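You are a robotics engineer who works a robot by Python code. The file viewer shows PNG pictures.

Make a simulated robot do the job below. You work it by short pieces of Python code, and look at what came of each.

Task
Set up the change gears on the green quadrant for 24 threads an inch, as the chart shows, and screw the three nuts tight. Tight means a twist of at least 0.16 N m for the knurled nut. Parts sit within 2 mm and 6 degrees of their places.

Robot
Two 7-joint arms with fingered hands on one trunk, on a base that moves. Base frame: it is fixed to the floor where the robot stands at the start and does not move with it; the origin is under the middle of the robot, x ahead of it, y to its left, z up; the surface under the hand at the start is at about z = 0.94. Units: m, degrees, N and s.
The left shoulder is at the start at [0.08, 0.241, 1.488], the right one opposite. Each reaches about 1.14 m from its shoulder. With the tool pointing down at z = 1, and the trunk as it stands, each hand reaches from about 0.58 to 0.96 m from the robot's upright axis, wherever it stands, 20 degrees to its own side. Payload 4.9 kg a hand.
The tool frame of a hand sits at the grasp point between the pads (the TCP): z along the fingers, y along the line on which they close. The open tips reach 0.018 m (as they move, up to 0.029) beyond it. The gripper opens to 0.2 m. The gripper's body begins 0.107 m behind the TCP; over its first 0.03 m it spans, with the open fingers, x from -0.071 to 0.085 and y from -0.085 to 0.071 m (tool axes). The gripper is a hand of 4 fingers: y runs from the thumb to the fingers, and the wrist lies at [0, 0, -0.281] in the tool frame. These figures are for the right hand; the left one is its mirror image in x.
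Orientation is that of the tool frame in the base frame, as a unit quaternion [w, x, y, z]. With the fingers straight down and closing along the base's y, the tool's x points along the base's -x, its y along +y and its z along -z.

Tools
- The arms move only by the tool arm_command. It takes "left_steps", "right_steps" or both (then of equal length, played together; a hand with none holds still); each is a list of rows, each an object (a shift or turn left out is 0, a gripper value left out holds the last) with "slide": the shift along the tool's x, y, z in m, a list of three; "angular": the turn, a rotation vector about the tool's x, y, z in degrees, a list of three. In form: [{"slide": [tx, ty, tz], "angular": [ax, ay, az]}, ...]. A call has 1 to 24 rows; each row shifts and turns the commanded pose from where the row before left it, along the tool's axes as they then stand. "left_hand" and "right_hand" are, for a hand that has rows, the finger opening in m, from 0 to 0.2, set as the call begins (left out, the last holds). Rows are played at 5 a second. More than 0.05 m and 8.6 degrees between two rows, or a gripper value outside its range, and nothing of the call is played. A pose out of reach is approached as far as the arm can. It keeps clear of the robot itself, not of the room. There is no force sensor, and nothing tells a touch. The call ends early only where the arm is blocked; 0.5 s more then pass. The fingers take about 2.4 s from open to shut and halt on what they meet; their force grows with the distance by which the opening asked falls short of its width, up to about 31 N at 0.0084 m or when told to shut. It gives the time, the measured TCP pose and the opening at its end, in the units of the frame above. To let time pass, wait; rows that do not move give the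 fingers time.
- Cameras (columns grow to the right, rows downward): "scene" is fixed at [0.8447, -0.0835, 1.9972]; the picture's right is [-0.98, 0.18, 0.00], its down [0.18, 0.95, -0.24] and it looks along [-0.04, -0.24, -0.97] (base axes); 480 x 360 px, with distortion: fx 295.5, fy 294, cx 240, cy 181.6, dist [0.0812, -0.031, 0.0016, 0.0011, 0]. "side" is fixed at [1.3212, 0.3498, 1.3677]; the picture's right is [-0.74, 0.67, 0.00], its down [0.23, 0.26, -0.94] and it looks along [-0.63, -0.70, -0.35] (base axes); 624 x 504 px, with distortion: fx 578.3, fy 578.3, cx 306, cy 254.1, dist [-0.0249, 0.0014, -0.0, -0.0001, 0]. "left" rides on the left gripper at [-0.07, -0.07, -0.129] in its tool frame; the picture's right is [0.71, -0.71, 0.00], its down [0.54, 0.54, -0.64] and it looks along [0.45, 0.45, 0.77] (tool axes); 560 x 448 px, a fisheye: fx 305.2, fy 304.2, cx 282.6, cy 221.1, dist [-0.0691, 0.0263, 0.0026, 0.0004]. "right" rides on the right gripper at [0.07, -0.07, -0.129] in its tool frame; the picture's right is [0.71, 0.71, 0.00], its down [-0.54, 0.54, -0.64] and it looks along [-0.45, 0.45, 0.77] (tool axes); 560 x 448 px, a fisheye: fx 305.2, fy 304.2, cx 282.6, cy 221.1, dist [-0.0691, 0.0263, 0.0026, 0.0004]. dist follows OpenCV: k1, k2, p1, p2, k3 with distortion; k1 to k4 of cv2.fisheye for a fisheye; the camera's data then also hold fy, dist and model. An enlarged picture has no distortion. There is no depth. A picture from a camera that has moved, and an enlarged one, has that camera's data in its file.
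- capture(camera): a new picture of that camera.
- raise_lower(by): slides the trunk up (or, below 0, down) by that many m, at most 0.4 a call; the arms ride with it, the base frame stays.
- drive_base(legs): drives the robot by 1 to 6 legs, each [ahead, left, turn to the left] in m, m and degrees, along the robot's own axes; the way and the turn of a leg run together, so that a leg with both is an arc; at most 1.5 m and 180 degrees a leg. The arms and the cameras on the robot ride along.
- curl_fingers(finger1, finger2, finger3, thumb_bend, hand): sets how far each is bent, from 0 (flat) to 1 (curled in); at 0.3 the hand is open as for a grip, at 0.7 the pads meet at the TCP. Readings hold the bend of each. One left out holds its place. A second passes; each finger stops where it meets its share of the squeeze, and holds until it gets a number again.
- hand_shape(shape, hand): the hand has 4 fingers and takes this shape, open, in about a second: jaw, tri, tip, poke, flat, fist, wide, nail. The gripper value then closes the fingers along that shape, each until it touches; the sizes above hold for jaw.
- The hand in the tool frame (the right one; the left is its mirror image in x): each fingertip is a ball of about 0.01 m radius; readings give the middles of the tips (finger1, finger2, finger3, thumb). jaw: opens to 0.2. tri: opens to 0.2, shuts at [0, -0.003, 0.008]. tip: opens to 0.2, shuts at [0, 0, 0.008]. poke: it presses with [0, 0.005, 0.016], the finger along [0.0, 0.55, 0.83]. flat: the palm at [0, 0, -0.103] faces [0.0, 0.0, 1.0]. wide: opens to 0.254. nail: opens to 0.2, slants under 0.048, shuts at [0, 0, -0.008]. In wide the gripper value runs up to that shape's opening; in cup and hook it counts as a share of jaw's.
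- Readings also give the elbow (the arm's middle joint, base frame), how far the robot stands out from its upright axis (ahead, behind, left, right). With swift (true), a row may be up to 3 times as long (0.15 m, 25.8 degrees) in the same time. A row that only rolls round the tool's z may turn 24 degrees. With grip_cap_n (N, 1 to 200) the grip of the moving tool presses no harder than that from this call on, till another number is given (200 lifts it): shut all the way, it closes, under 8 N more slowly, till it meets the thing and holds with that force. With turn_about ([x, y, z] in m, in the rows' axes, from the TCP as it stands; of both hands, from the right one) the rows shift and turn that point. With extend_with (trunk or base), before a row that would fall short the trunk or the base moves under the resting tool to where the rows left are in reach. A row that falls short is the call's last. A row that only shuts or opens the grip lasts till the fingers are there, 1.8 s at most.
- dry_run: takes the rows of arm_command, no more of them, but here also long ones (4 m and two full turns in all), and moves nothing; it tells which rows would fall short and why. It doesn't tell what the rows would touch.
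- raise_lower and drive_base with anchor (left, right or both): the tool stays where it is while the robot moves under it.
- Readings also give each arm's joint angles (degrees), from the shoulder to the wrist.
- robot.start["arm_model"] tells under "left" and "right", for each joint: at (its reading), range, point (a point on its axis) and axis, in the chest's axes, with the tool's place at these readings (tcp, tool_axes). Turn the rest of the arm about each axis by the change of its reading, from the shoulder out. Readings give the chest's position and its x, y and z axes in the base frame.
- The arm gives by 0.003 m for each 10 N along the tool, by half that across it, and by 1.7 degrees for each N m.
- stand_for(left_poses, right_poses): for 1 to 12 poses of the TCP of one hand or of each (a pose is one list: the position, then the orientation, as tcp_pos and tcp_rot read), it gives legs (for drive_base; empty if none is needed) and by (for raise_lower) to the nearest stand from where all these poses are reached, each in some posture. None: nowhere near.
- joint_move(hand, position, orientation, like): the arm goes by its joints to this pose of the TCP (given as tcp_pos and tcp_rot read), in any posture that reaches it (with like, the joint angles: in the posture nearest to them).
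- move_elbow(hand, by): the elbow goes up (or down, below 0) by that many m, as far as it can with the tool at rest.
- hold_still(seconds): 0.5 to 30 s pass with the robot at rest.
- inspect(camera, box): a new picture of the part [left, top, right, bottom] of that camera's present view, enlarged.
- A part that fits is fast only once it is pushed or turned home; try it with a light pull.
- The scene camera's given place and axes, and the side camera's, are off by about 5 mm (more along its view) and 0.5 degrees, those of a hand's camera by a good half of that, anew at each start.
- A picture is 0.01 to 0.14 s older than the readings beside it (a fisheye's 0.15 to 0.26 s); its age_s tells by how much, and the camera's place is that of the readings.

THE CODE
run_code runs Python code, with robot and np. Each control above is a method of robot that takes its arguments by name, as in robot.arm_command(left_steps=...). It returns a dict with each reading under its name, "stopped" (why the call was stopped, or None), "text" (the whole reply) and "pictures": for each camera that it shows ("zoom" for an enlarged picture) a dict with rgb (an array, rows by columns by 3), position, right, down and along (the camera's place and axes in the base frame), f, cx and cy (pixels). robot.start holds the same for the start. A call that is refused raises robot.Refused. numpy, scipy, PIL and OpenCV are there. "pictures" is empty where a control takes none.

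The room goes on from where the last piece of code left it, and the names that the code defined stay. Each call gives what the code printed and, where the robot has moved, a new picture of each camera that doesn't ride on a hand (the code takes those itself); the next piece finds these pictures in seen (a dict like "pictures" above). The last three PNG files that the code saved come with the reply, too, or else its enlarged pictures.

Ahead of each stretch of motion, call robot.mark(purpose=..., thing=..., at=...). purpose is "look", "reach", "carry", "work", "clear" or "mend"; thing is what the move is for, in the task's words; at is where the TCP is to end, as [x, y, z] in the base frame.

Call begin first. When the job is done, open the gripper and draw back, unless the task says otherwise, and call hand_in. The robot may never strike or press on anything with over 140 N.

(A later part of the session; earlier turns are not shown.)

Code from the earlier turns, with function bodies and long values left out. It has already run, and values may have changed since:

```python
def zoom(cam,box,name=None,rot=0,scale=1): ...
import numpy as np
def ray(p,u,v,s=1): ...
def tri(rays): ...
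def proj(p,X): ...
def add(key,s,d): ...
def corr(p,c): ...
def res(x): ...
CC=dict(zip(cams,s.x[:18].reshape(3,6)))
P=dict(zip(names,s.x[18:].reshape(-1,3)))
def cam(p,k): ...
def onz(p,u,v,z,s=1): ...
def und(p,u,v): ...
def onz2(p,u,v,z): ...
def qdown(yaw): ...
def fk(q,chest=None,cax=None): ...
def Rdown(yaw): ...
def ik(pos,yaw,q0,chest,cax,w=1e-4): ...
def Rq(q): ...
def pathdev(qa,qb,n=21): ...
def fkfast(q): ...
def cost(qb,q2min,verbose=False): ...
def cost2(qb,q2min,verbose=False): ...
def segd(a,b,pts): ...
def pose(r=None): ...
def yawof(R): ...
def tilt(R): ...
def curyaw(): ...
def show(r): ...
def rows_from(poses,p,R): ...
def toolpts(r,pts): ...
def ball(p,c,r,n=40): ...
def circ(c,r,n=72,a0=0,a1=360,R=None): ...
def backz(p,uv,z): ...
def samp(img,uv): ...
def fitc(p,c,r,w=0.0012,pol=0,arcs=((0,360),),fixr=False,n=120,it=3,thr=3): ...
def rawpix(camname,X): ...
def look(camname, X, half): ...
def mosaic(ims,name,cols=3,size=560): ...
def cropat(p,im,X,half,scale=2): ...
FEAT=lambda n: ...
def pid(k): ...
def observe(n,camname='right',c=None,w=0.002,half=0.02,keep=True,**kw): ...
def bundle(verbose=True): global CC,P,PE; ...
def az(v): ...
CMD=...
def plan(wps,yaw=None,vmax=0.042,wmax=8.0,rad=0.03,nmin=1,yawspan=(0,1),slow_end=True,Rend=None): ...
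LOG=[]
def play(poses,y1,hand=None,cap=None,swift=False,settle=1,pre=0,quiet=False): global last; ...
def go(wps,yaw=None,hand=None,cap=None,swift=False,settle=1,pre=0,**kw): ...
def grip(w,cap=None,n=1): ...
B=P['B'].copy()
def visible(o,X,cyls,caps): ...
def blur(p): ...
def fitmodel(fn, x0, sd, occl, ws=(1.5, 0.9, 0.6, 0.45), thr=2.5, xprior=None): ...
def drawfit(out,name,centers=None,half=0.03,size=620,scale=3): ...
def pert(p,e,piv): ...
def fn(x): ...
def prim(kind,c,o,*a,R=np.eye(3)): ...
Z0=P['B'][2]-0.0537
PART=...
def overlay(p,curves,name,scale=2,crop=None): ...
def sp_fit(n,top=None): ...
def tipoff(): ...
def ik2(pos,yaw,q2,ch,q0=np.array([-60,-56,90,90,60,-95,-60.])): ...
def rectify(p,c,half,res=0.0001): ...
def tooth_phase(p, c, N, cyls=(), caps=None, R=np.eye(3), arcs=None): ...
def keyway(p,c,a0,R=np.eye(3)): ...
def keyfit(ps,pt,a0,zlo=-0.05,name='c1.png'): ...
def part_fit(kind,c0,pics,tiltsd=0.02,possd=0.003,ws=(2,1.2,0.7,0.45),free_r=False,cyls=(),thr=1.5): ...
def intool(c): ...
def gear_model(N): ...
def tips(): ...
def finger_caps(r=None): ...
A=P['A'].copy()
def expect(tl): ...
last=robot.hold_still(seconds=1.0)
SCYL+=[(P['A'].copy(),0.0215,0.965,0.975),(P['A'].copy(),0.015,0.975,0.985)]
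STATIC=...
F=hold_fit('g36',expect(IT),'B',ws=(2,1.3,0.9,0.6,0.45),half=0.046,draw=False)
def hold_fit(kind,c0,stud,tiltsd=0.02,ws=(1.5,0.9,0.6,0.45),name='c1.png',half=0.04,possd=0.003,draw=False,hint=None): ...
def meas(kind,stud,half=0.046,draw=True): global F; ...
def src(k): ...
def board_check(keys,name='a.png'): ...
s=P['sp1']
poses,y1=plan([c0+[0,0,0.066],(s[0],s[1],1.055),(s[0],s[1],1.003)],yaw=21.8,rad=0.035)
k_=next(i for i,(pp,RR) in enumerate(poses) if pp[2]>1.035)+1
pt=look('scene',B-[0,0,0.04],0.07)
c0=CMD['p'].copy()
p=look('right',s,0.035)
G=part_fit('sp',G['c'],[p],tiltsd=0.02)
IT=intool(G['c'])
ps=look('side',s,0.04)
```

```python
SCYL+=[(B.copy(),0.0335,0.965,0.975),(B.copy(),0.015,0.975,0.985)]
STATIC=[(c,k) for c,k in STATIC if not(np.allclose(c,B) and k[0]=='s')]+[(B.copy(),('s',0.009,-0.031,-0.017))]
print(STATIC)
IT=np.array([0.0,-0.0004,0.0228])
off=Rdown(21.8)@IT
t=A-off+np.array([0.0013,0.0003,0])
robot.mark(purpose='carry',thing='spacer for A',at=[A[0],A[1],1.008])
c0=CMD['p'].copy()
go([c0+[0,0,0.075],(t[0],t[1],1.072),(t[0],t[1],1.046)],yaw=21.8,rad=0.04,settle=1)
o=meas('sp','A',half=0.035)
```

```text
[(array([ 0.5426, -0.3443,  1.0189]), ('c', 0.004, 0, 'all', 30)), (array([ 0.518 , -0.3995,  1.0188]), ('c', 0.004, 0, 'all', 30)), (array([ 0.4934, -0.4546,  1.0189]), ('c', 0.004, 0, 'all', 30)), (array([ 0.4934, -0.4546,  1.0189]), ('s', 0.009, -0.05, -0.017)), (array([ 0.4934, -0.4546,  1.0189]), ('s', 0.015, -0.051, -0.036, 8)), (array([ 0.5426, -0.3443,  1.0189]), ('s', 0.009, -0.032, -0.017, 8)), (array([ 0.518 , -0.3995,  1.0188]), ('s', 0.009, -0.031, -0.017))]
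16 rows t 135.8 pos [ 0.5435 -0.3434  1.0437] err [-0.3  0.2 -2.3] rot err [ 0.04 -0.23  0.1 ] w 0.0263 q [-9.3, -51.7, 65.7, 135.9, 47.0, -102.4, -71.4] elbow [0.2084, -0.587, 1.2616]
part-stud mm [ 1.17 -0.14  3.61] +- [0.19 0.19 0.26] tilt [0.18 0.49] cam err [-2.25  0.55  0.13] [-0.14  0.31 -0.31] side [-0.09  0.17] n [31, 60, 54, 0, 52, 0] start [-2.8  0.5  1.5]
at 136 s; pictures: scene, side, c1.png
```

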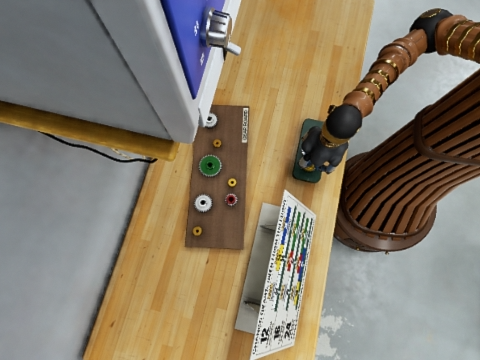

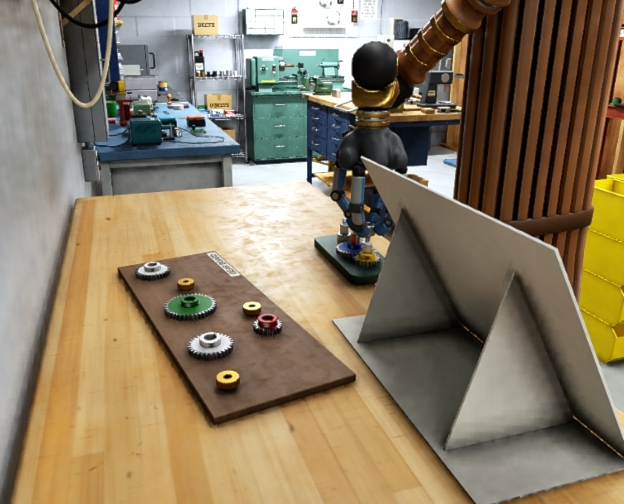

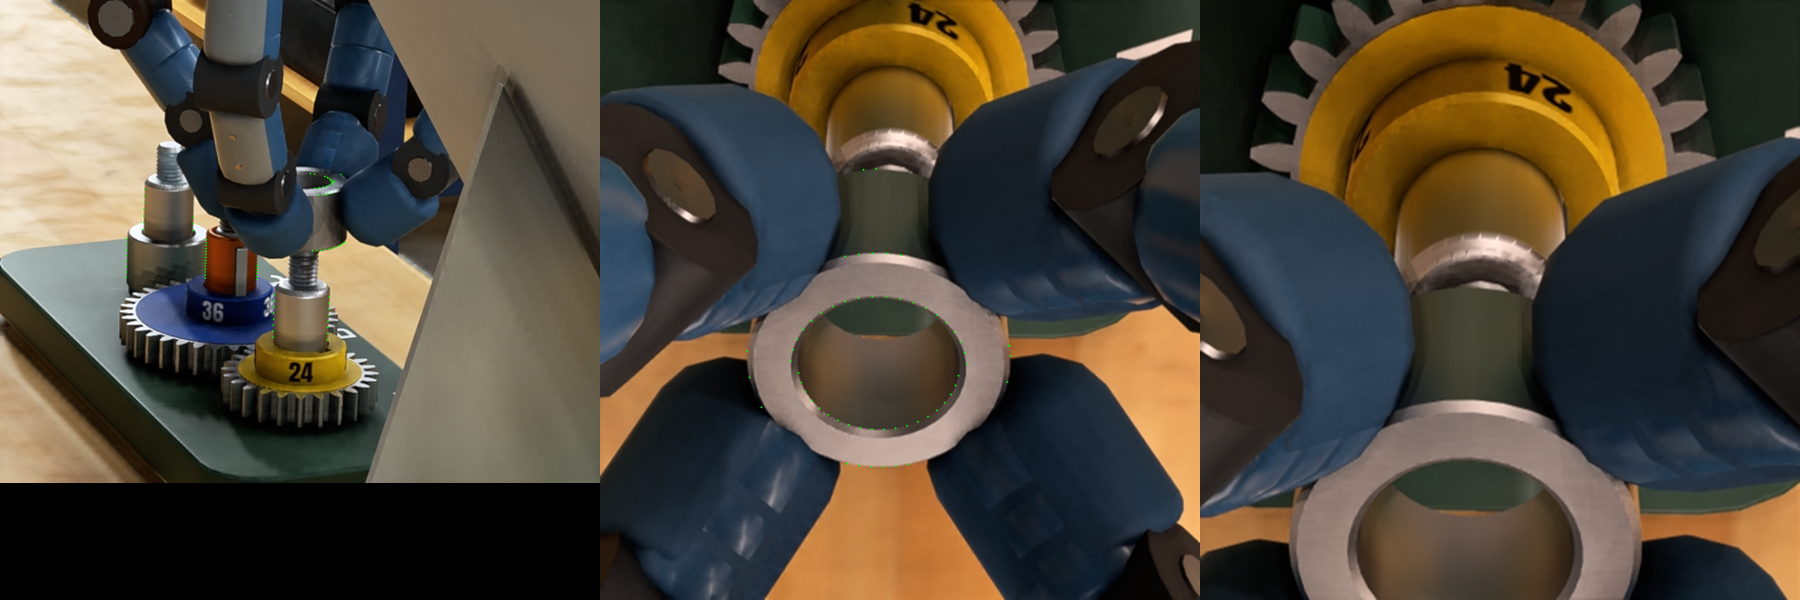

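```python
IT=intool(F['c']);print(IT*1000)
c0=CMD['p'].copy()
go([c0+[-0.0004,0,-0.016]],vmax=0.007,settle=1)
o=meas('sp','A',half=0.035)
```

```text
[ 0.1963 -1.0794 21.2325]
4 rows t 136.7 pos [ 0.5422 -0.3418  1.0291] err [-1.2  1.8 -0.9] rot err [ 0.04 -0.23  0.1 ] w 0.0263 q [-8.8, -51.5, 63.7, 134.6, 45.6, -100.6, -71.9] elbow [0.2076, -0.5881, 1.2604]
part-stud mm [ -0.39   0.17 -12.34] +- [0.11 0.13 0.19] tilt [-0.01  0.33] cam err [-1.42  0.17 -0.61] [-0.05  0.06  0.25] side [-0.2   0.06] n [30, 51, 33, 18, 53, 0] start [-1.   0.3 -1.5]
at 137 s; pictures: scene, side, c1.png
```

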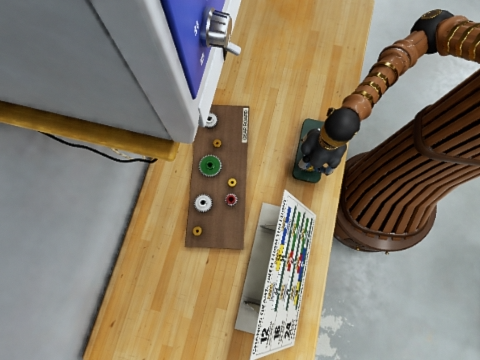

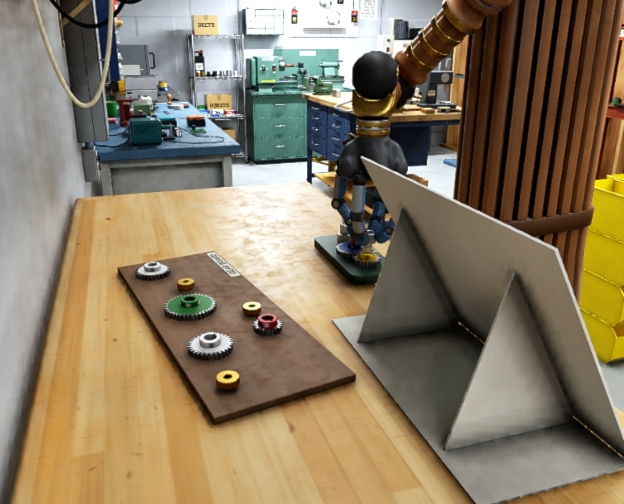

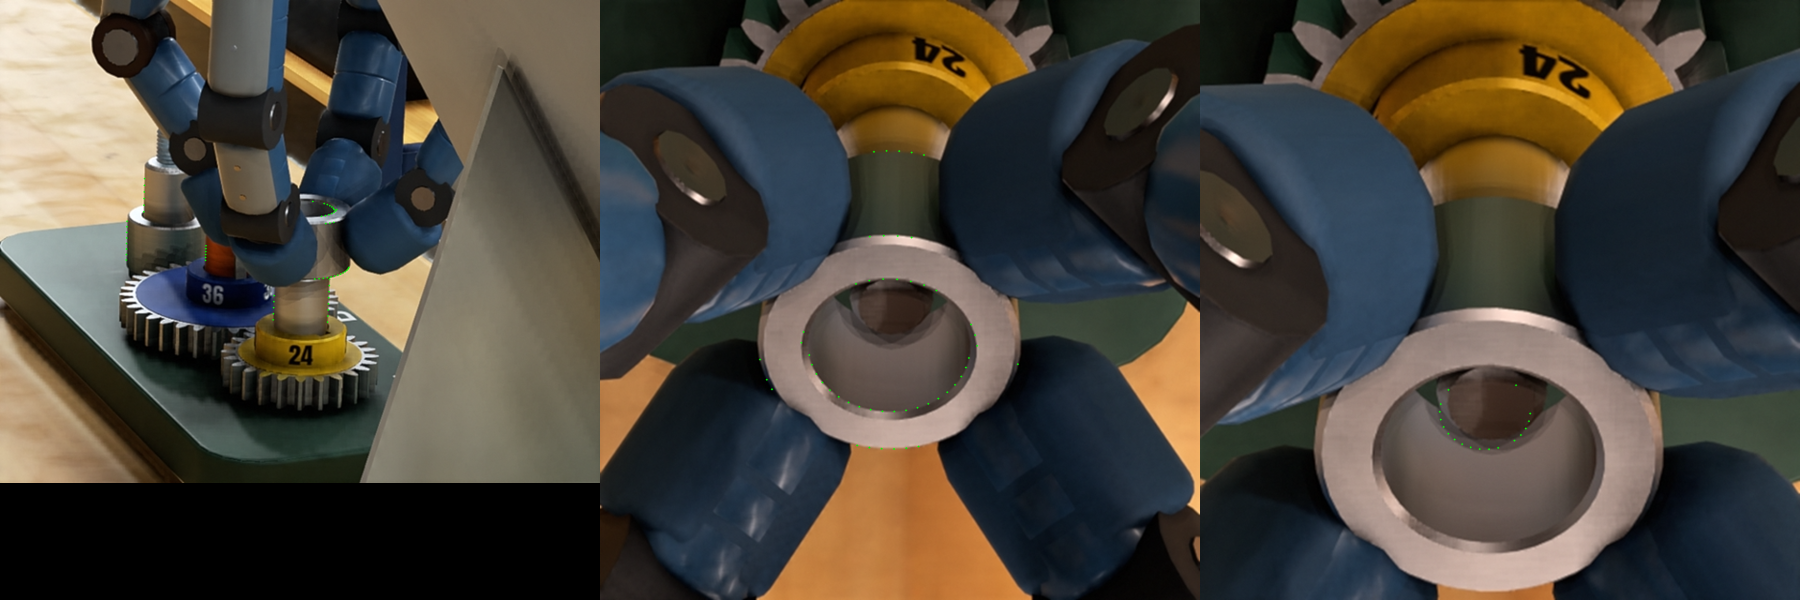

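```python
IT=intool(F['c'])
c0=CMD['p'].copy()
go([c0+[0.0003,0,-0.0065]],vmax=0.004,settle=1)
e=LOG[-1][1]
if e[2]<0.6:
    go([c0+[0.0003,0,-0.0218]],vmax=0.007,settle=1)
print(tips())
o=meas('sp','A',half=0.035)
```

```text
3 rows t 137.4 pos [ 0.5427 -0.3445  1.0226] err [-1.  -0.9 -0.9] rot err [ 0.04 -0.23  0.1 ] w 0.0264 q [-8.5, -51.5, 63.1, 134.0, 45.1, -99.8, -72.2] elbow [0.2025, -0.5839, 1.262]
4 rows t 138.3 pos [ 0.5415 -0.3443  1.0072] err [-2.2 -0.7 -1. ] rot err [ 0.04 -0.23  0.1 ] w 0.0264 q [-8.1, -51.4, 61.3, 132.6, 43.8, -98.1, -72.7] elbow [0.2012, -0.5846, 1.2602]
[[20.9, -0.6, 8.0], [0.5, 23.1, 7.1], [-23.2, -0.2, 7.5], [0.0, -22.3, 8.1]]
part-stud mm [  0.17   0.08 -32.83] +- [0.1  0.11 0.1 ] tilt [0.2  0.01] cam err [-0.42 -0.13  1.92] [-0.08  0.06 -0.11] side [-0.25  0.07] n [35, 53, 37, 19, 48, 0] start [-0.5  0.   1.5]
at 138 s; pictures: scene, side, c1.png
```

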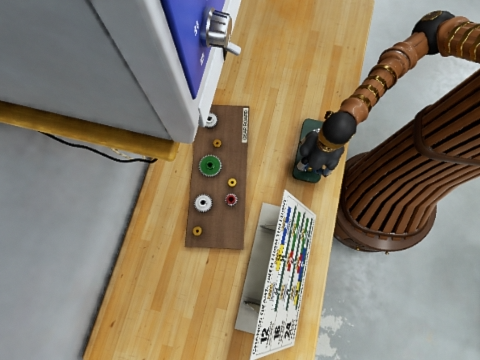

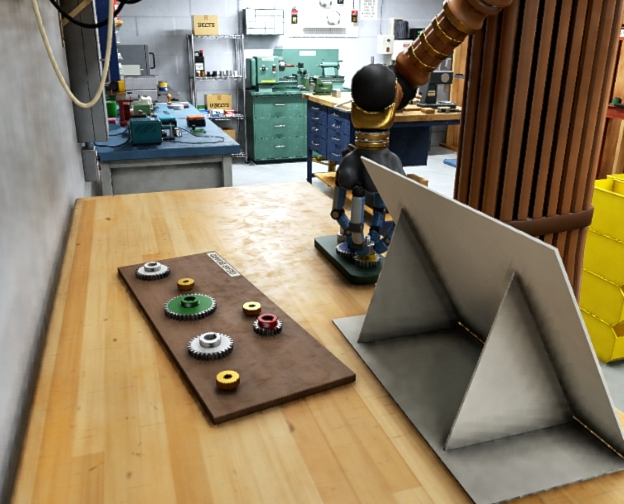

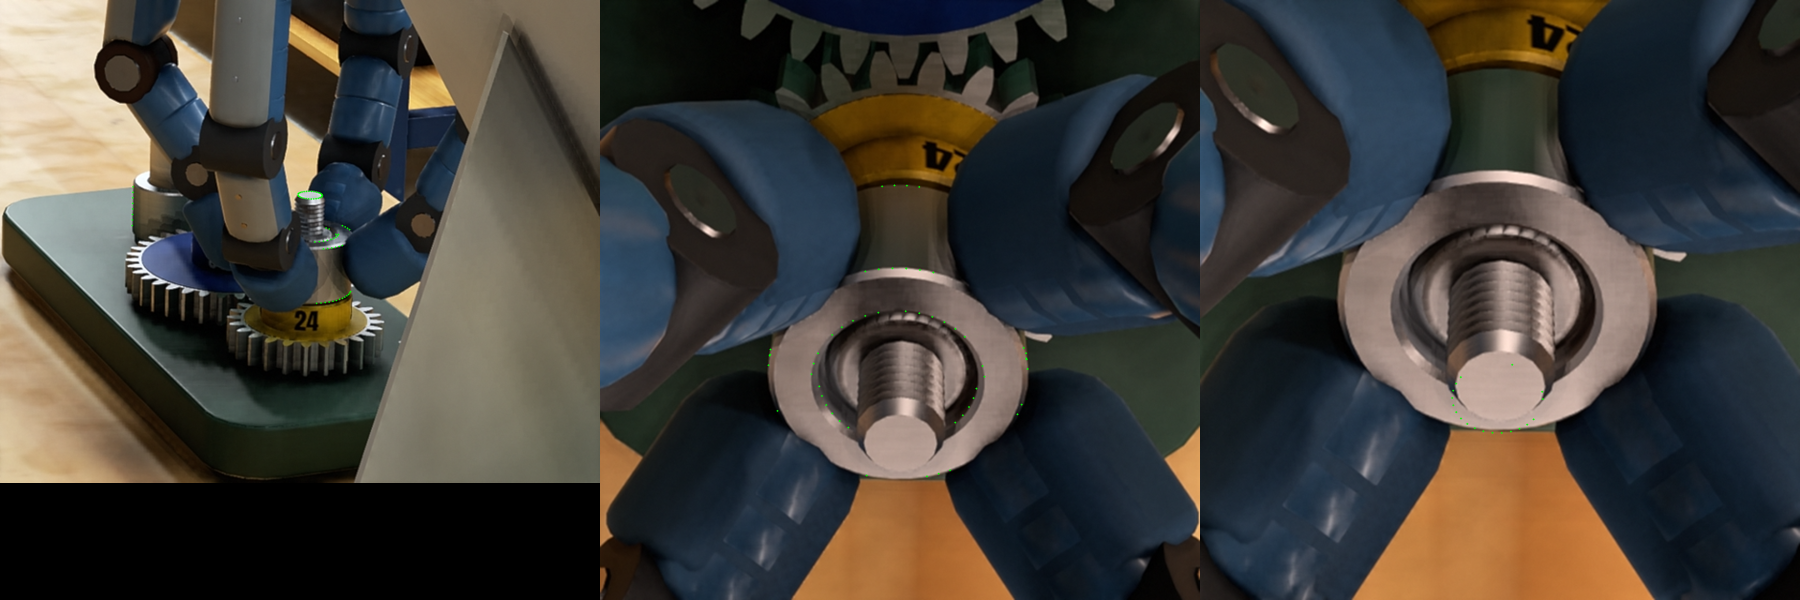

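```python
c0=CMD['p'].copy();g=P['g20'].copy()
robot.mark(purpose='clear',thing='spacer for A',at=[c0[0],c0[1],1.055])
grip(0.042)
poses,y1=plan([c0+[0,0,0.052],(0.68,-0.42,1.06),(0.825,-0.35,1.04),(g[0]+0.0015,g[1],1.025),(g[0]+0.0015,g[1]+0.0005,0.999)],yaw=42.1,rad=0.05,yawspan=(0.25,0.9))
k_=next(i for i,(pp,RR) in enumerate(poses) if pp[2]>1.04)+1
play(poses[:k_],21.8,settle=0,quiet=True)
robot.mark(purpose='reach',thing='20 gear',at=[g[0],g[1],0.977])
play(poses[k_:],y1,settle=2)
p=look('right',g,0.035)
G=part_fit('g20',g-[0,0,0.02],[p],tiltsd=0.002);print(intool(G['c']+[0,0,0.01])*1000,tips())
print(tooth_phase(p,G['c']+[0,0,0.01],20,cyls=[(G['c'],0.015,G['c'][2]+0.01,G['c'][2]+0.02)]),keyway(p,G['c']+[0,0,0.02],87))
drawfit(G['out'],'c1.png',size=700)
SCYL+=[(A.copy(),0.015,0.985,1.005)]
STATIC=[(c,k) for c,k in STATIC if not(np.allclose(c,A) and k[0]=='s')]+[(A.copy(),('s',0.015,-0.031,-0.016,8))]
ps=look('side',B-[0,0,0.03],0.04);pt=look('scene',B-[0,0,0.04],0.045)
ka=keyfit(ps,pt,66,zlo=-0.031,name='c2.png')
print(tooth_phase(pt,np.r_[B[:2],Z0+0.01],36,cyls=SCYL,caps=[]))
```

```text
1 rows t 139.5 pos [ 0.5416 -0.3445  1.0067] err [-2.1 -0.9 -1.5] rot err [ 0.06 -0.34  0.1 ] w 0.0416 q [-8.1, -51.4, 61.3, 132.5, 43.7, -98.0, -72.7] elbow [0.1991, -0.5868, 1.2566]
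tips [[29.7, -0.9, 8.7], [-0.6, 29.8, 7.8], [-30.5, -0.3, 7.6], [-0.1, -31.2, 7.9]]
14 rows t 143.3 pos [ 0.8405 -0.2724  0.9995] err [-0.8  0.6  0.5] rot err [ 0.08 -0.21 -0.26] w 0.0419 q [-57.7, -53.6, 93.3, 89.5, 53.4, -91.9, -94.8] elbow [0.4868, -0.499, 1.2907]
g20 c [ 0.8406 -0.2725  0.9509] d [ 0.82  1.08 -1.02] +- [0.03 0.14 0.24] tilt [ 0.06 -0.02] dr -0.0 n [89]
[ 0.1009 -0.0728 38.6107] [[31.1, 1.0, 7.4], [-0.6, 29.8, 7.8], [-30.5, -0.3, 7.6], [-0.1, -31.2, 7.9]]
(np.float64(14.847988435700014), [(30, 0.02), (120, 0.62), (210, 0.73), (240, 0.48), (270, -1.45)]) [[87.3   4.94]
 [87.35  4.94]
 [87.25  4.99]]
key az 62.0 +- 0.6 [11.29  3.93 -0.12  0.22]
(np.float64(6.705531873626528), [(0, -0.39), (30, -0.79), (60, -0.86), (90, -0.97), (120, -0.89), (150, -0.39), (180, 0.17), (210, 0.62), (240, 0.88), (270, 0.85), (300, 0.66), (330, 0.2)])
at 143 s; pictures: scene, side, c1.png, c2.png
```

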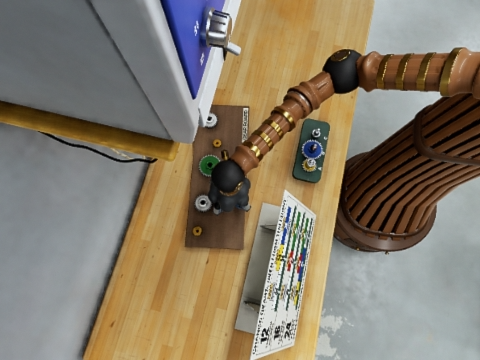

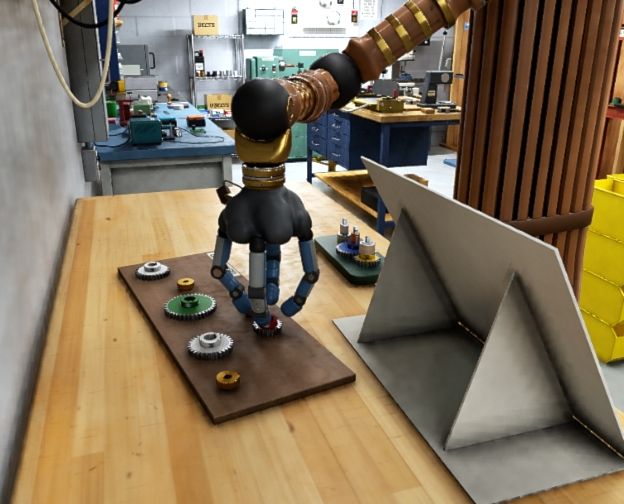

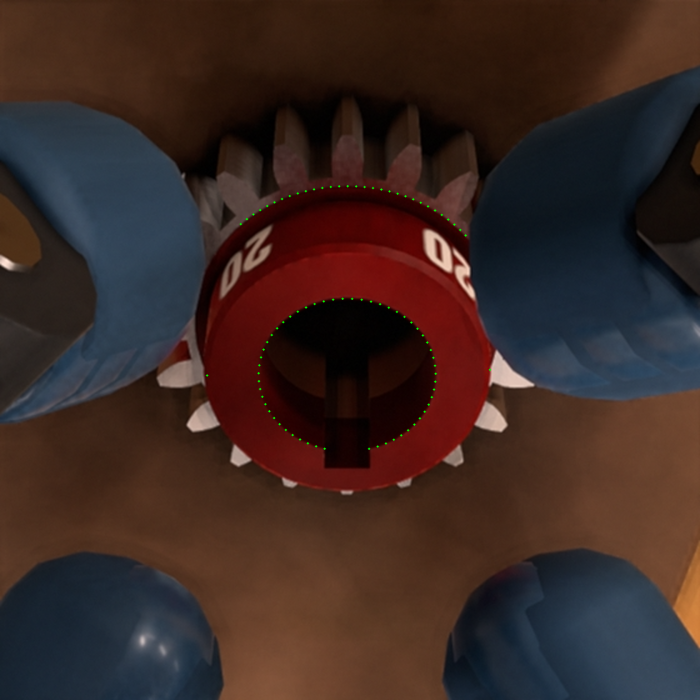

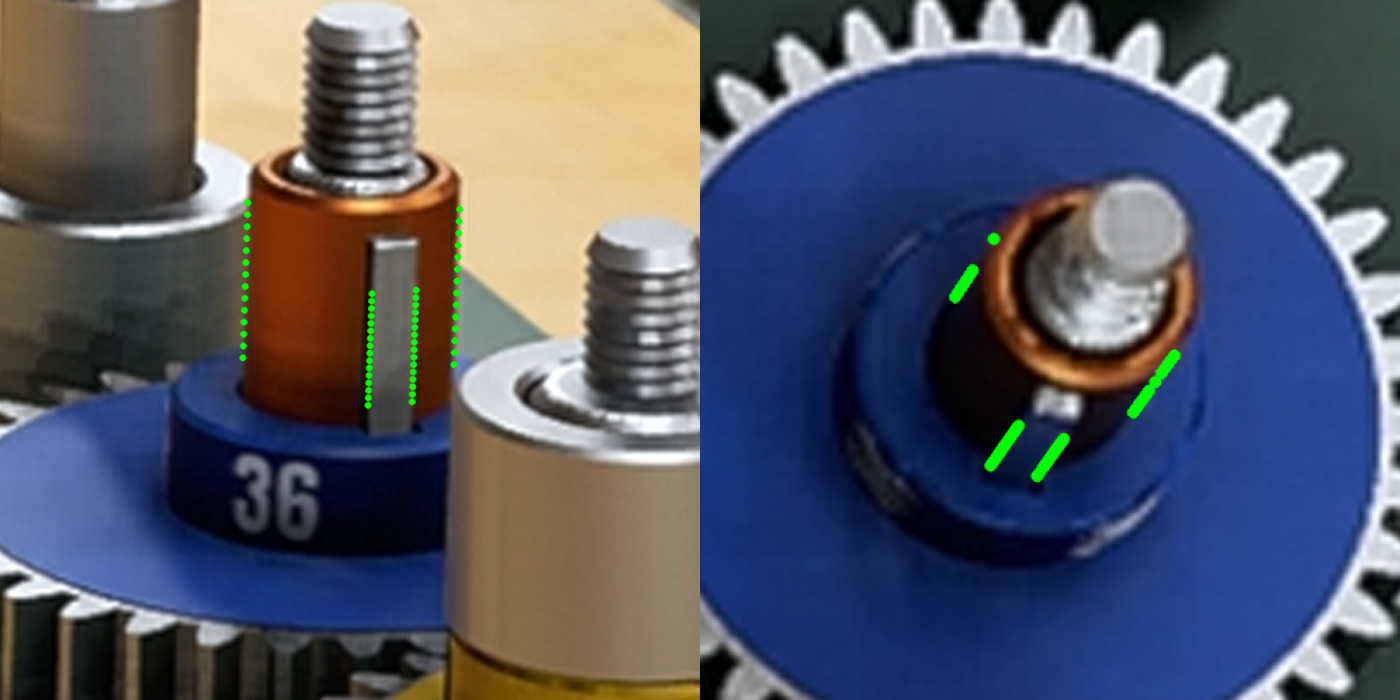

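```python
c0=CMD['p'].copy()
go([c0+[0,0,-0.0232]],vmax=0.008,settle=1)
p=look('right',g,0.035)
G=part_fit('g20',G['c'],[p],tiltsd=0.002);it=intool(G['c']+[0,0,0.01]);print(it*1000,tips())
drawfit(G['out'],'c1.png',size=700)
ps=look('side',g,0.045);overlay(ps,[],'c2.png',1.5);
```

```text
4 rows t 144.6 pos [ 0.8389 -0.274   0.9747] err [-2.4 -1.  -1.1] rot err [ 0.04 -0.11 -0.05] w 0.0419 q [-58.0, -52.1, 92.7, 87.5, 52.0, -90.3, -96.0] elbow [0.4809, -0.4932, 1.282]
g20 c [ 0.8411 -0.2718  0.9524] d [0.46 0.66 1.54] +- [0.02 0.11 0.17] tilt [0.08 0.  ] dr -0.0 n [129]
[-3.0577  0.1796 12.2807] [[31.1, 1.0, 7.4], [-0.6, 29.8, 7.8], [-30.5, -0.3, 7.6], [-0.1, -31.2, 7.9]]
at 145 s; pictures: scene, side, c1.png, c2.png
```

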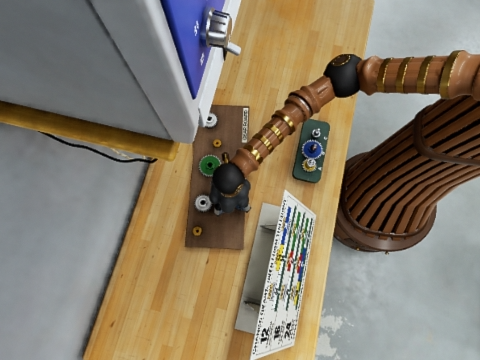

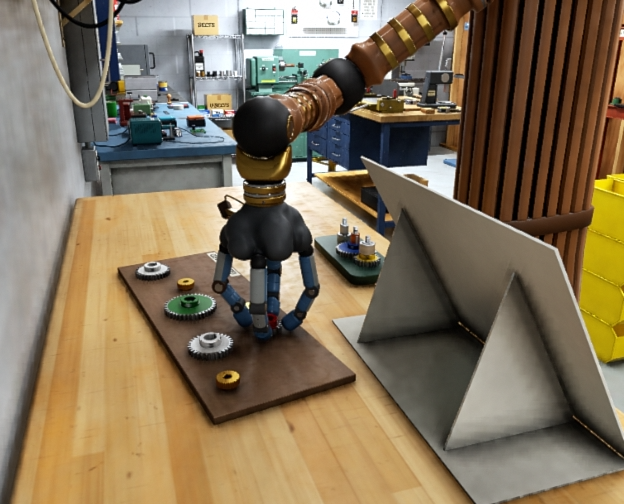

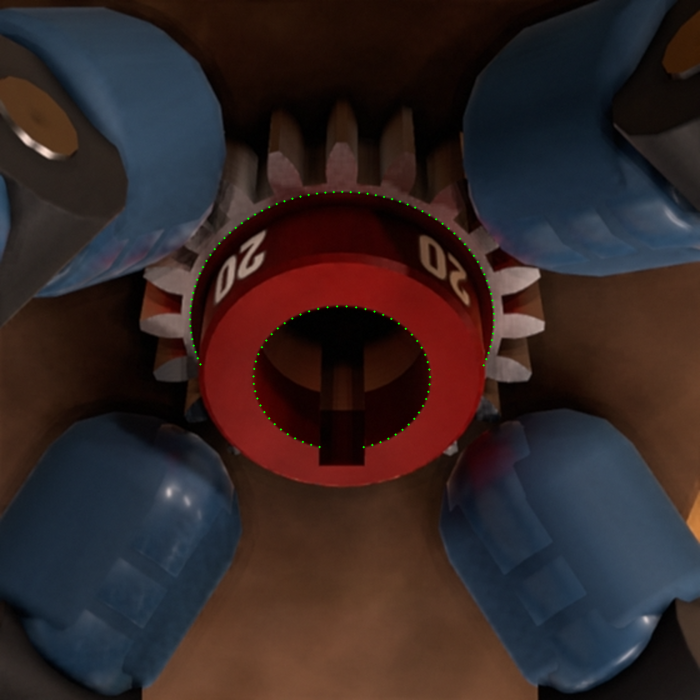

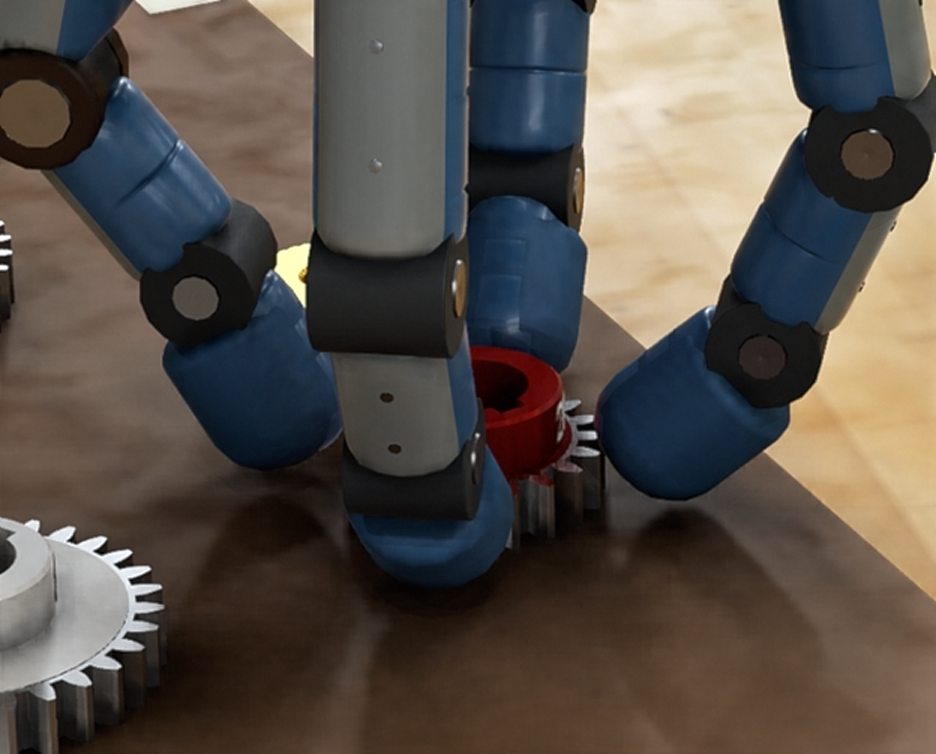

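```python
pp,RR=pose()
print(RR.T@(p['raw']['position']-pp), RR.T@(p['position']-pp), RR.T@p['along'],RR.T@p['right'])
r_=robot.capture(camera='right'); print(r_['right_tcp_pos'],r_['right_tcp_rot'],last['right_tcp_pos'],last['right_tcp_rot'], r_['pictures']['right']['position'], p['raw']['position'])
print(CC); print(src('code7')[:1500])
```

```text
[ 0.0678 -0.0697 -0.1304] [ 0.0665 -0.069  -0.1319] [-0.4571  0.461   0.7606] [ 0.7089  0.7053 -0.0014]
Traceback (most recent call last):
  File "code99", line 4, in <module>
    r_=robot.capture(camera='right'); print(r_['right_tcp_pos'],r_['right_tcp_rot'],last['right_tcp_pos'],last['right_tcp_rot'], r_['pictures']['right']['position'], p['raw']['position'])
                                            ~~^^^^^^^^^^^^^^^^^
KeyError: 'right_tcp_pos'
at 145 s; pictures: none, as the robot has not moved
```

```python
def campose(p):
    # tool pose implied by the (raw) hand camera data and its nominal mount
    q=p['raw'] if 'raw' in p else p
    rt=np.array([1,1,0])/np.sqrt(2); al=np.array([-0.4545,0.4545,0.766]); al/=np.linalg.norm(al); dn=np.cross(al,rt)
    R=np.stack([q['right'],q['down'],q['along']],1)@np.stack([rt,dn,al],1).T
    U,_,Vt=np.linalg.svd(R);R=U@Vt
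    return np.array(q['position'])-R@np.array([0.07,-0.07,-0.129]),R
def intool2(p,c):
    t,R=campose(p);return R.T@(c-t)
print(campose(p),pose());print(intool2(p,G['c']+[0,0,0.01])*1000)
grip(0.0,cap=15)
last=robot.hold_still(seconds=0.7);print((pose()[0]-CMD['p'])*1000,last['right_width'],tips())
p=look('right',g,0.035)
G=part_fit('g20',G['c'],[p],tiltsd=0.02);print(intool2(p,G['c']+[0,0,0.01])*1000,intool(G['c']+[0,0,0.01])*1000,tipoff()*1000,campose(p)[0]-pose()[0])
print(keyway(p,G['c']+[0,0,0.02],87))
drawfit(G['out'],'c1.png',size=700)
ps=look('side',g,0.045);overlay(ps,[],'c2.png',1.5);
```

```text
(array([ 0.8403, -0.2721,  0.9762]), array([[-0.7427, -0.6696,  0.0014],
       [-0.6696,  0.7427,  0.0016],
       [-0.0021,  0.0002, -1.    ]])) (array([ 0.8389, -0.274 ,  0.9747]), array([[-0.7426, -0.6698,  0.0019],
       [-0.6698,  0.7426,  0.0007],
       [-0.0019, -0.0007, -1.    ]]))
[-0.7607 -0.2767 13.7394]
1 rows t 145.5 pos [ 0.8392 -0.2726  0.9768] err [-2.1  0.4  1. ] rot err [ 0.19 -0.17 -0.05] w 0.0339 q [-58.0, -52.2, 92.8, 87.5, 52.1, -90.3, -95.9] elbow [0.4809, -0.4932, 1.282]
tips [[25.1, 0.3, 7.4], [-0.4, 24.3, 7.5], [-23.3, -0.1, 7.2], [-0.3, -24.6, 6.8]]
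[-2.0996  0.4495  1.1   ] 0.0331 [[25.1, 0.3, 7.4], [-0.4, 24.3, 7.5], [-23.3, -0.1, 7.2], [-0.3, -23.6, 7.1]]
g20 c [ 0.8407 -0.2725  0.9522] d [-0.36 -0.69 -0.21] +- [0.06 0.22 0.27] tilt [ 0.58 -0.16] dr -0.0 n [72]
[-0.1018 -0.8397 15.8182] [-1.1203 -0.9455 14.6933] [0.9  0.35 0.  ] [0.0008 0.0006 0.0011]
[[87.3   4.91]
 [87.25  4.91]
 [87.2   4.97]]
at 146 s; pictures: scene, side, c1.png, c2.png
```

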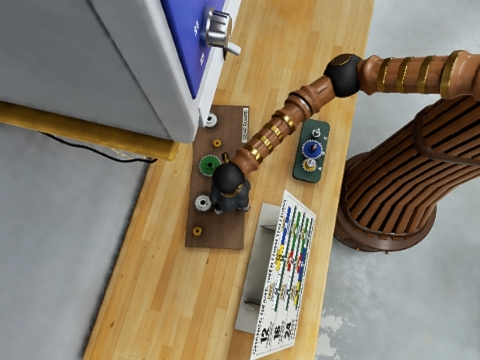

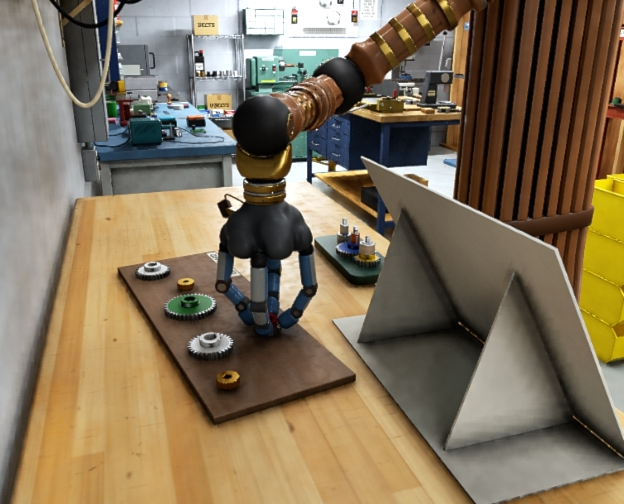

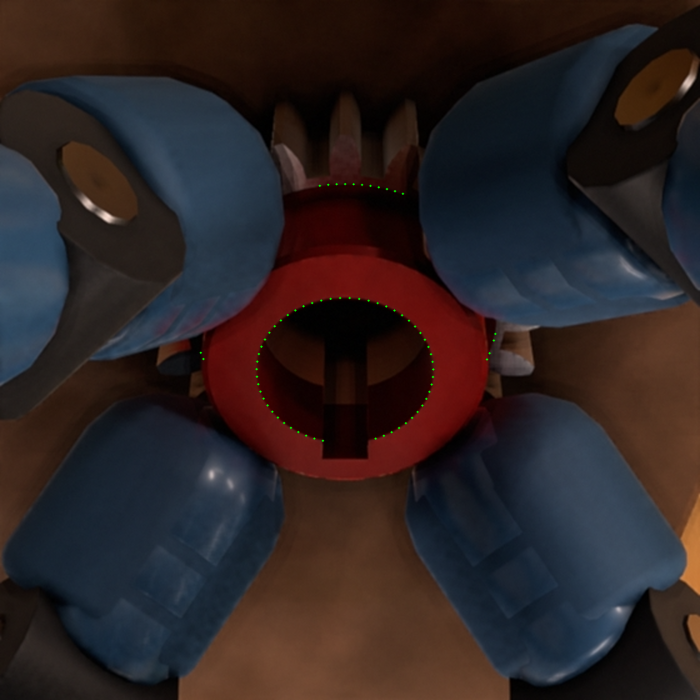

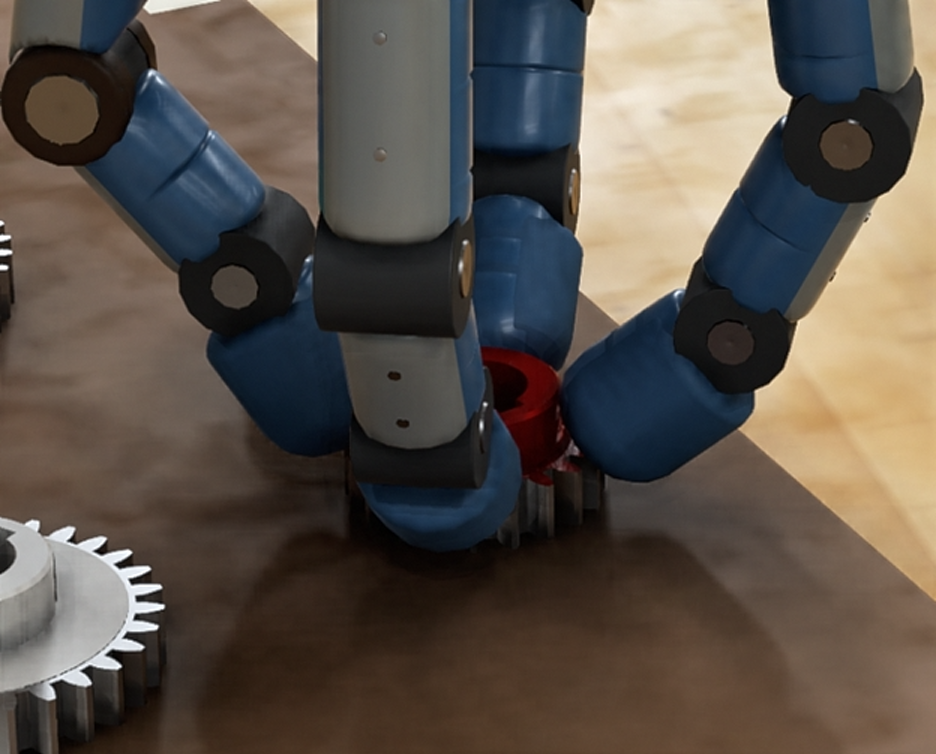

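```python
robot.mark(purpose='carry',thing='20 gear',at=[B[0],B[1],1.011])
c0=CMD['p'].copy();go([c0+[0,0,0.016]],vmax=0.005,settle=2);print(tips())
p=look('right',g+[0,0,0.012],0.035);ps=look('side',g,0.045)
t_,R_=campose(p)
G=part_fit('g20',t_+R_@np.array([-0.0001,-0.0008,0.0258]),[p],tiltsd=0.02);IT=intool2(p,G['c']);print(IT*1000,keyway(p,G['c']+[0,0,0.02],87))
G2=part_fit('g20',G['c'],[ps],tiltsd=0.02,possd=0.001)
drawfit(G['out']+G2['out'],'c1.png',size=800)
```

```text
7 rows t 147.7 pos [ 0.8388 -0.2744  0.9913] err [-2.5 -1.4 -0.5] rot err [ 0.04 -0.11 -0.05] w 0.0331 q [-57.7, -53.0, 93.2, 88.9, 52.9, -91.6, -95.3] elbow [0.4833, -0.4971, 1.287]
[[25.1, 0.3, 7.4], [-0.4, 24.3, 7.5], [-23.3, -0.1, 7.2], [0.2, -22.6, 5.6]]
g20 c [ 0.8415 -0.2747  0.9655] d [-0.03  0.04 -0.24] +- [0.06 0.24 0.3 ] tilt [-0.09 -1.1 ] dr -0.0 n [62]
[-0.1053 -0.756  26.0435] [[88.25  4.99]
 [88.15  5.02]
 [88.15  5.02]]
g20 c [ 0.8407 -0.2746  0.9661] d [-0.75  0.15  0.61] +- [0.57 0.72 0.46] tilt [-0.18 -0.22] dr -0.0 n [21]
at 148 s; pictures: scene, side, c1.png
```

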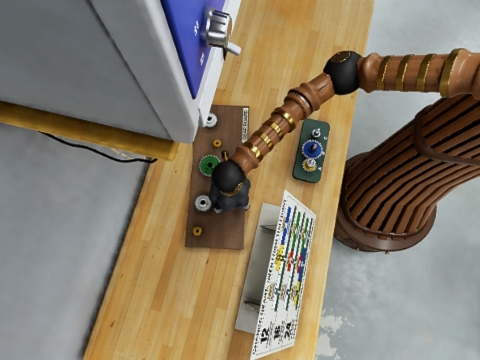

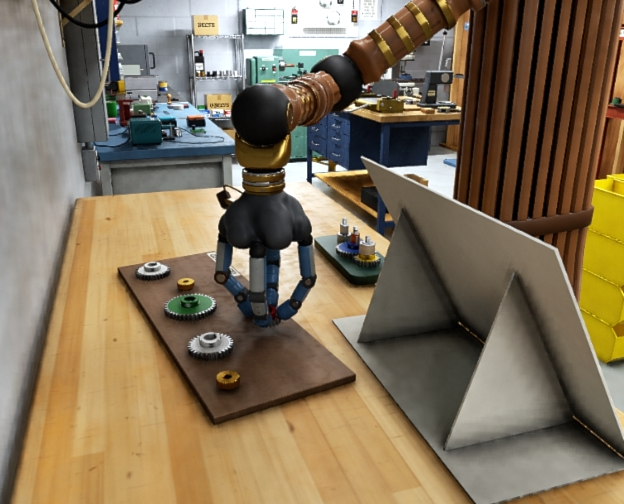

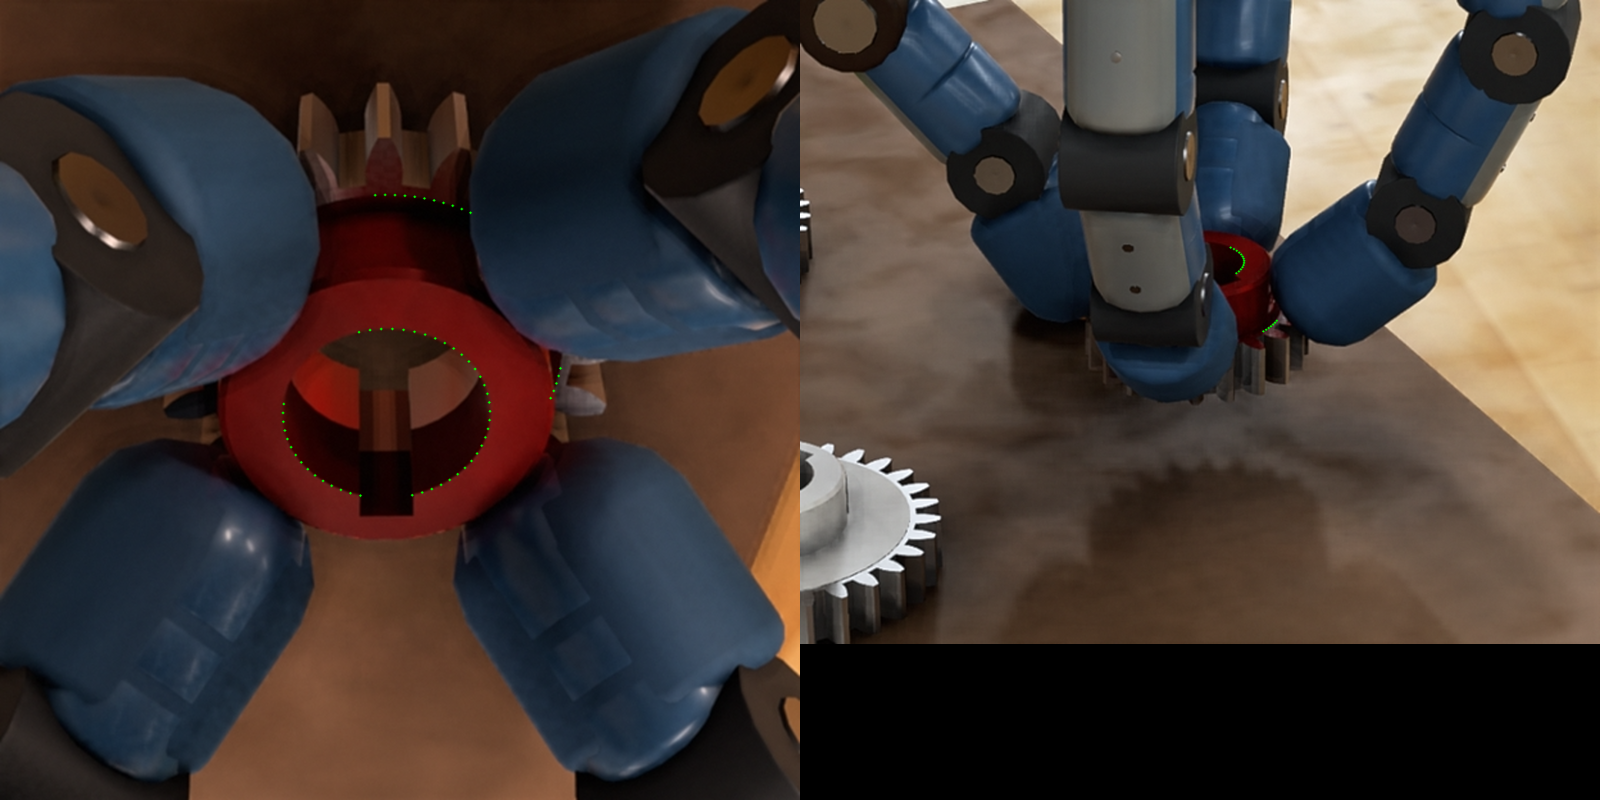

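```python
PART['g20']['pr']=[('c',0.01665,0.01,'all',120),('c',0.00925,0.02,'all',60),('c',0.0149,0.0194,'far',40),('s',0.015,0.011,0.019,6)]
def expect(tl):
    p=robot.capture(camera='right')['pictures']['right'];t,R=campose(p);return t+R@np.array(tl)
off=Rdown(17.1)@np.array([IT[0],IT[1],0]);t=B-off+[0.0013,0.0002,0];c0=CMD['p'].copy()
poses,y1=plan([(c0[0],c0[1],1.02),(0.82,-0.35,1.04),(0.68,-0.425,1.062),(t[0],t[1],1.066),(t[0],t[1],1.050)],yaw=17.1,vmax=0.032,rad=0.05,yawspan=(0.1,0.85))
print(len(poses));play(poses,y1,settle=0)
go([(t[0],t[1],1.0345)],vmax=0.006,settle=2);print(tips())
o=meas('g20','B',half=0.035)
print(keyway(F['hp'],F['c']+[0,0,0.02],62))
```

```text
17
17 rows t 151.6 pos [ 0.5189 -0.4002  1.0485] err [-0.1 -1.6 -1.5] rot err [-0.08 -0.24 -0.08] w 0.0331 q [0.4, -52.7, 65.9, 136.2, 47.9, -102.1, -76.0] elbow [0.1507, -0.5847, 1.2703]
5 rows t 152.6 pos [ 0.5189 -0.4002  1.0332] err [-0.1 -1.6 -1.3] rot err [-0.1  -0.13 -0.08] w 0.0331 q [0.9, -52.5, 63.9, 134.8, 46.4, -100.3, -76.6] elbow [0.146, -0.5825, 1.2692]
[[25.1, 0.3, 7.4], [-0.4, 24.3, 7.5], [-23.3, -0.1, 7.2], [0.2, -22.6, 5.6]]
part-stud mm [ -0.46  -0.86 -10.94] +- [0.06 0.09 0.09] tilt [-1.7  -0.49] cam err [-0.83 -0.14  0.57] [-0.11 -0.12 -0.05] side [0.04 0.04] n [42, 79, 83, 32, 24, 58] start [-0.5  0.3  0. ]
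[[63.45  5.03]
 [63.35  5.02]
 [63.3   5.  ]]
at 153 s; pictures: scene, side, c1.png
```

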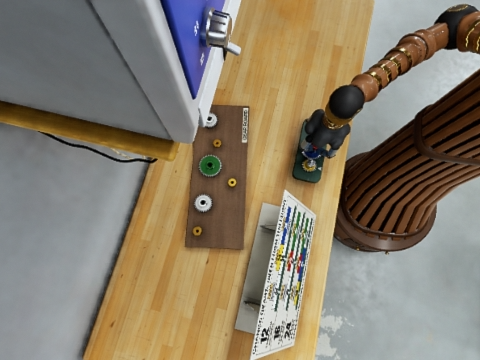

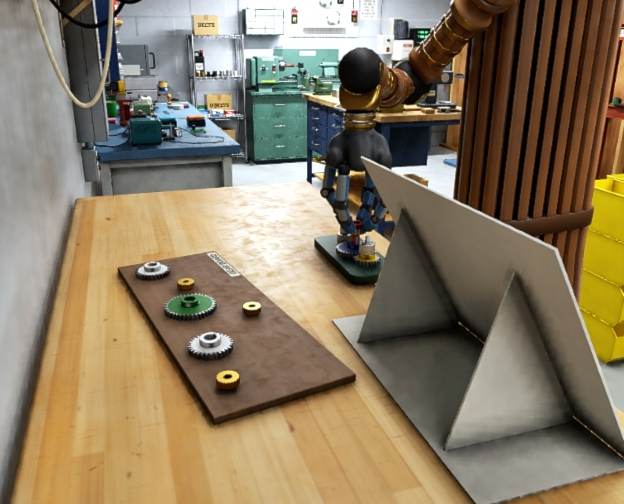

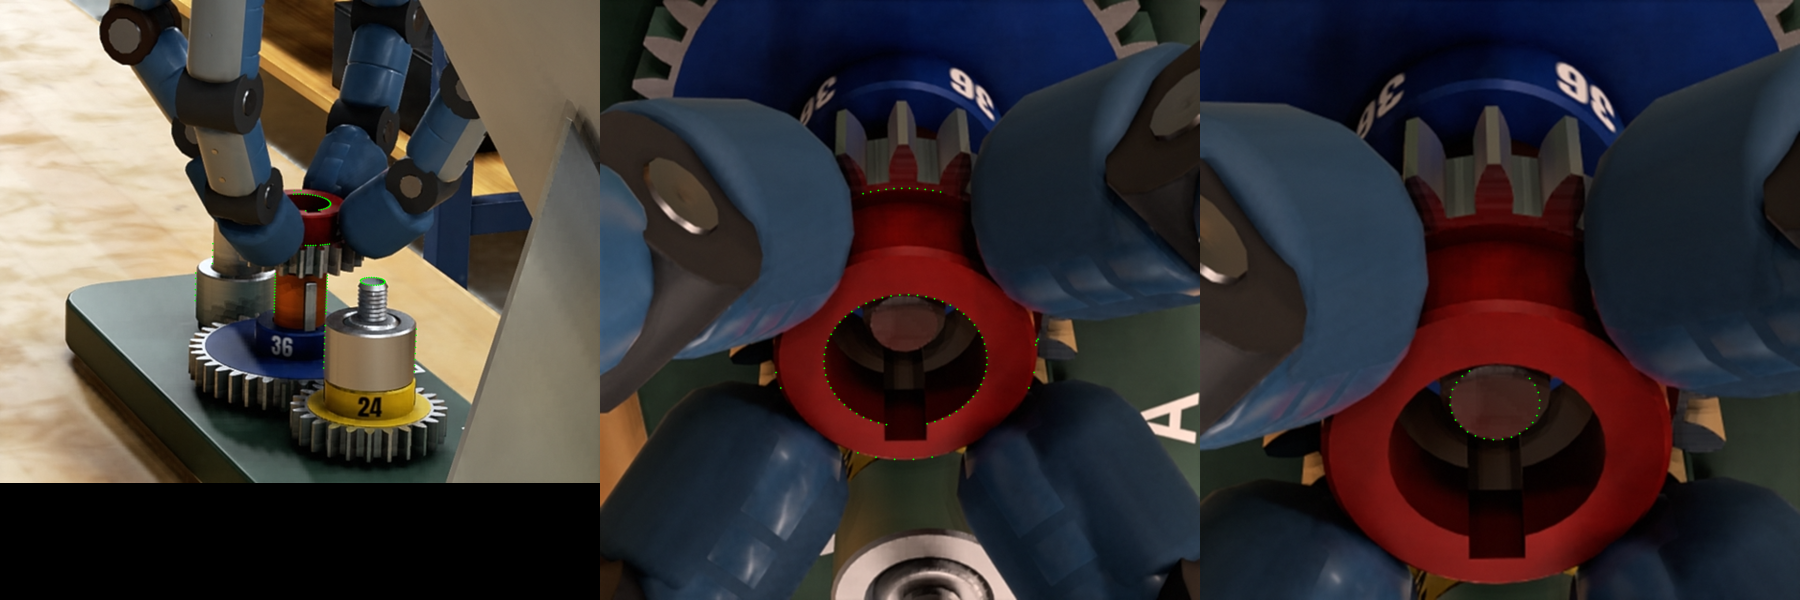

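```python
c0=CMD['p'].copy()
go([c0+[0.0005,0.0010,-0.0015]],yaw=16.7,nmin=2,settle=2)
o=meas('g20','B',half=0.035)
print(keyway(F['hp'],F['c']+[0,0,0.02],62))
```

```text
4 rows t 153.5 pos [ 0.5188 -0.3981  1.0309] err [-0.7 -0.5 -2.1] rot err [-0.1  -0.13  0.32] w 0.0331 q [0.7, -52.4, 63.8, 134.8, 46.2, -100.3, -76.4] elbow [0.1475, -0.5834, 1.2694]
part-stud mm [  0.22   0.8  -12.28] +- [0.06 0.09 0.1 ] tilt [-1.84 -0.44] cam err [-0.25 -1.37  0.58] [-0.16 -0.09 -0.02] side [0.03 0.03] n [40, 81, 80, 30, 20, 59] start [ 0.  -1.2  0. ]
[[63.4   5.01]
 [63.4   5.  ]
 [63.4   5.  ]]
at 154 s; pictures: scene, side, c1.png
```

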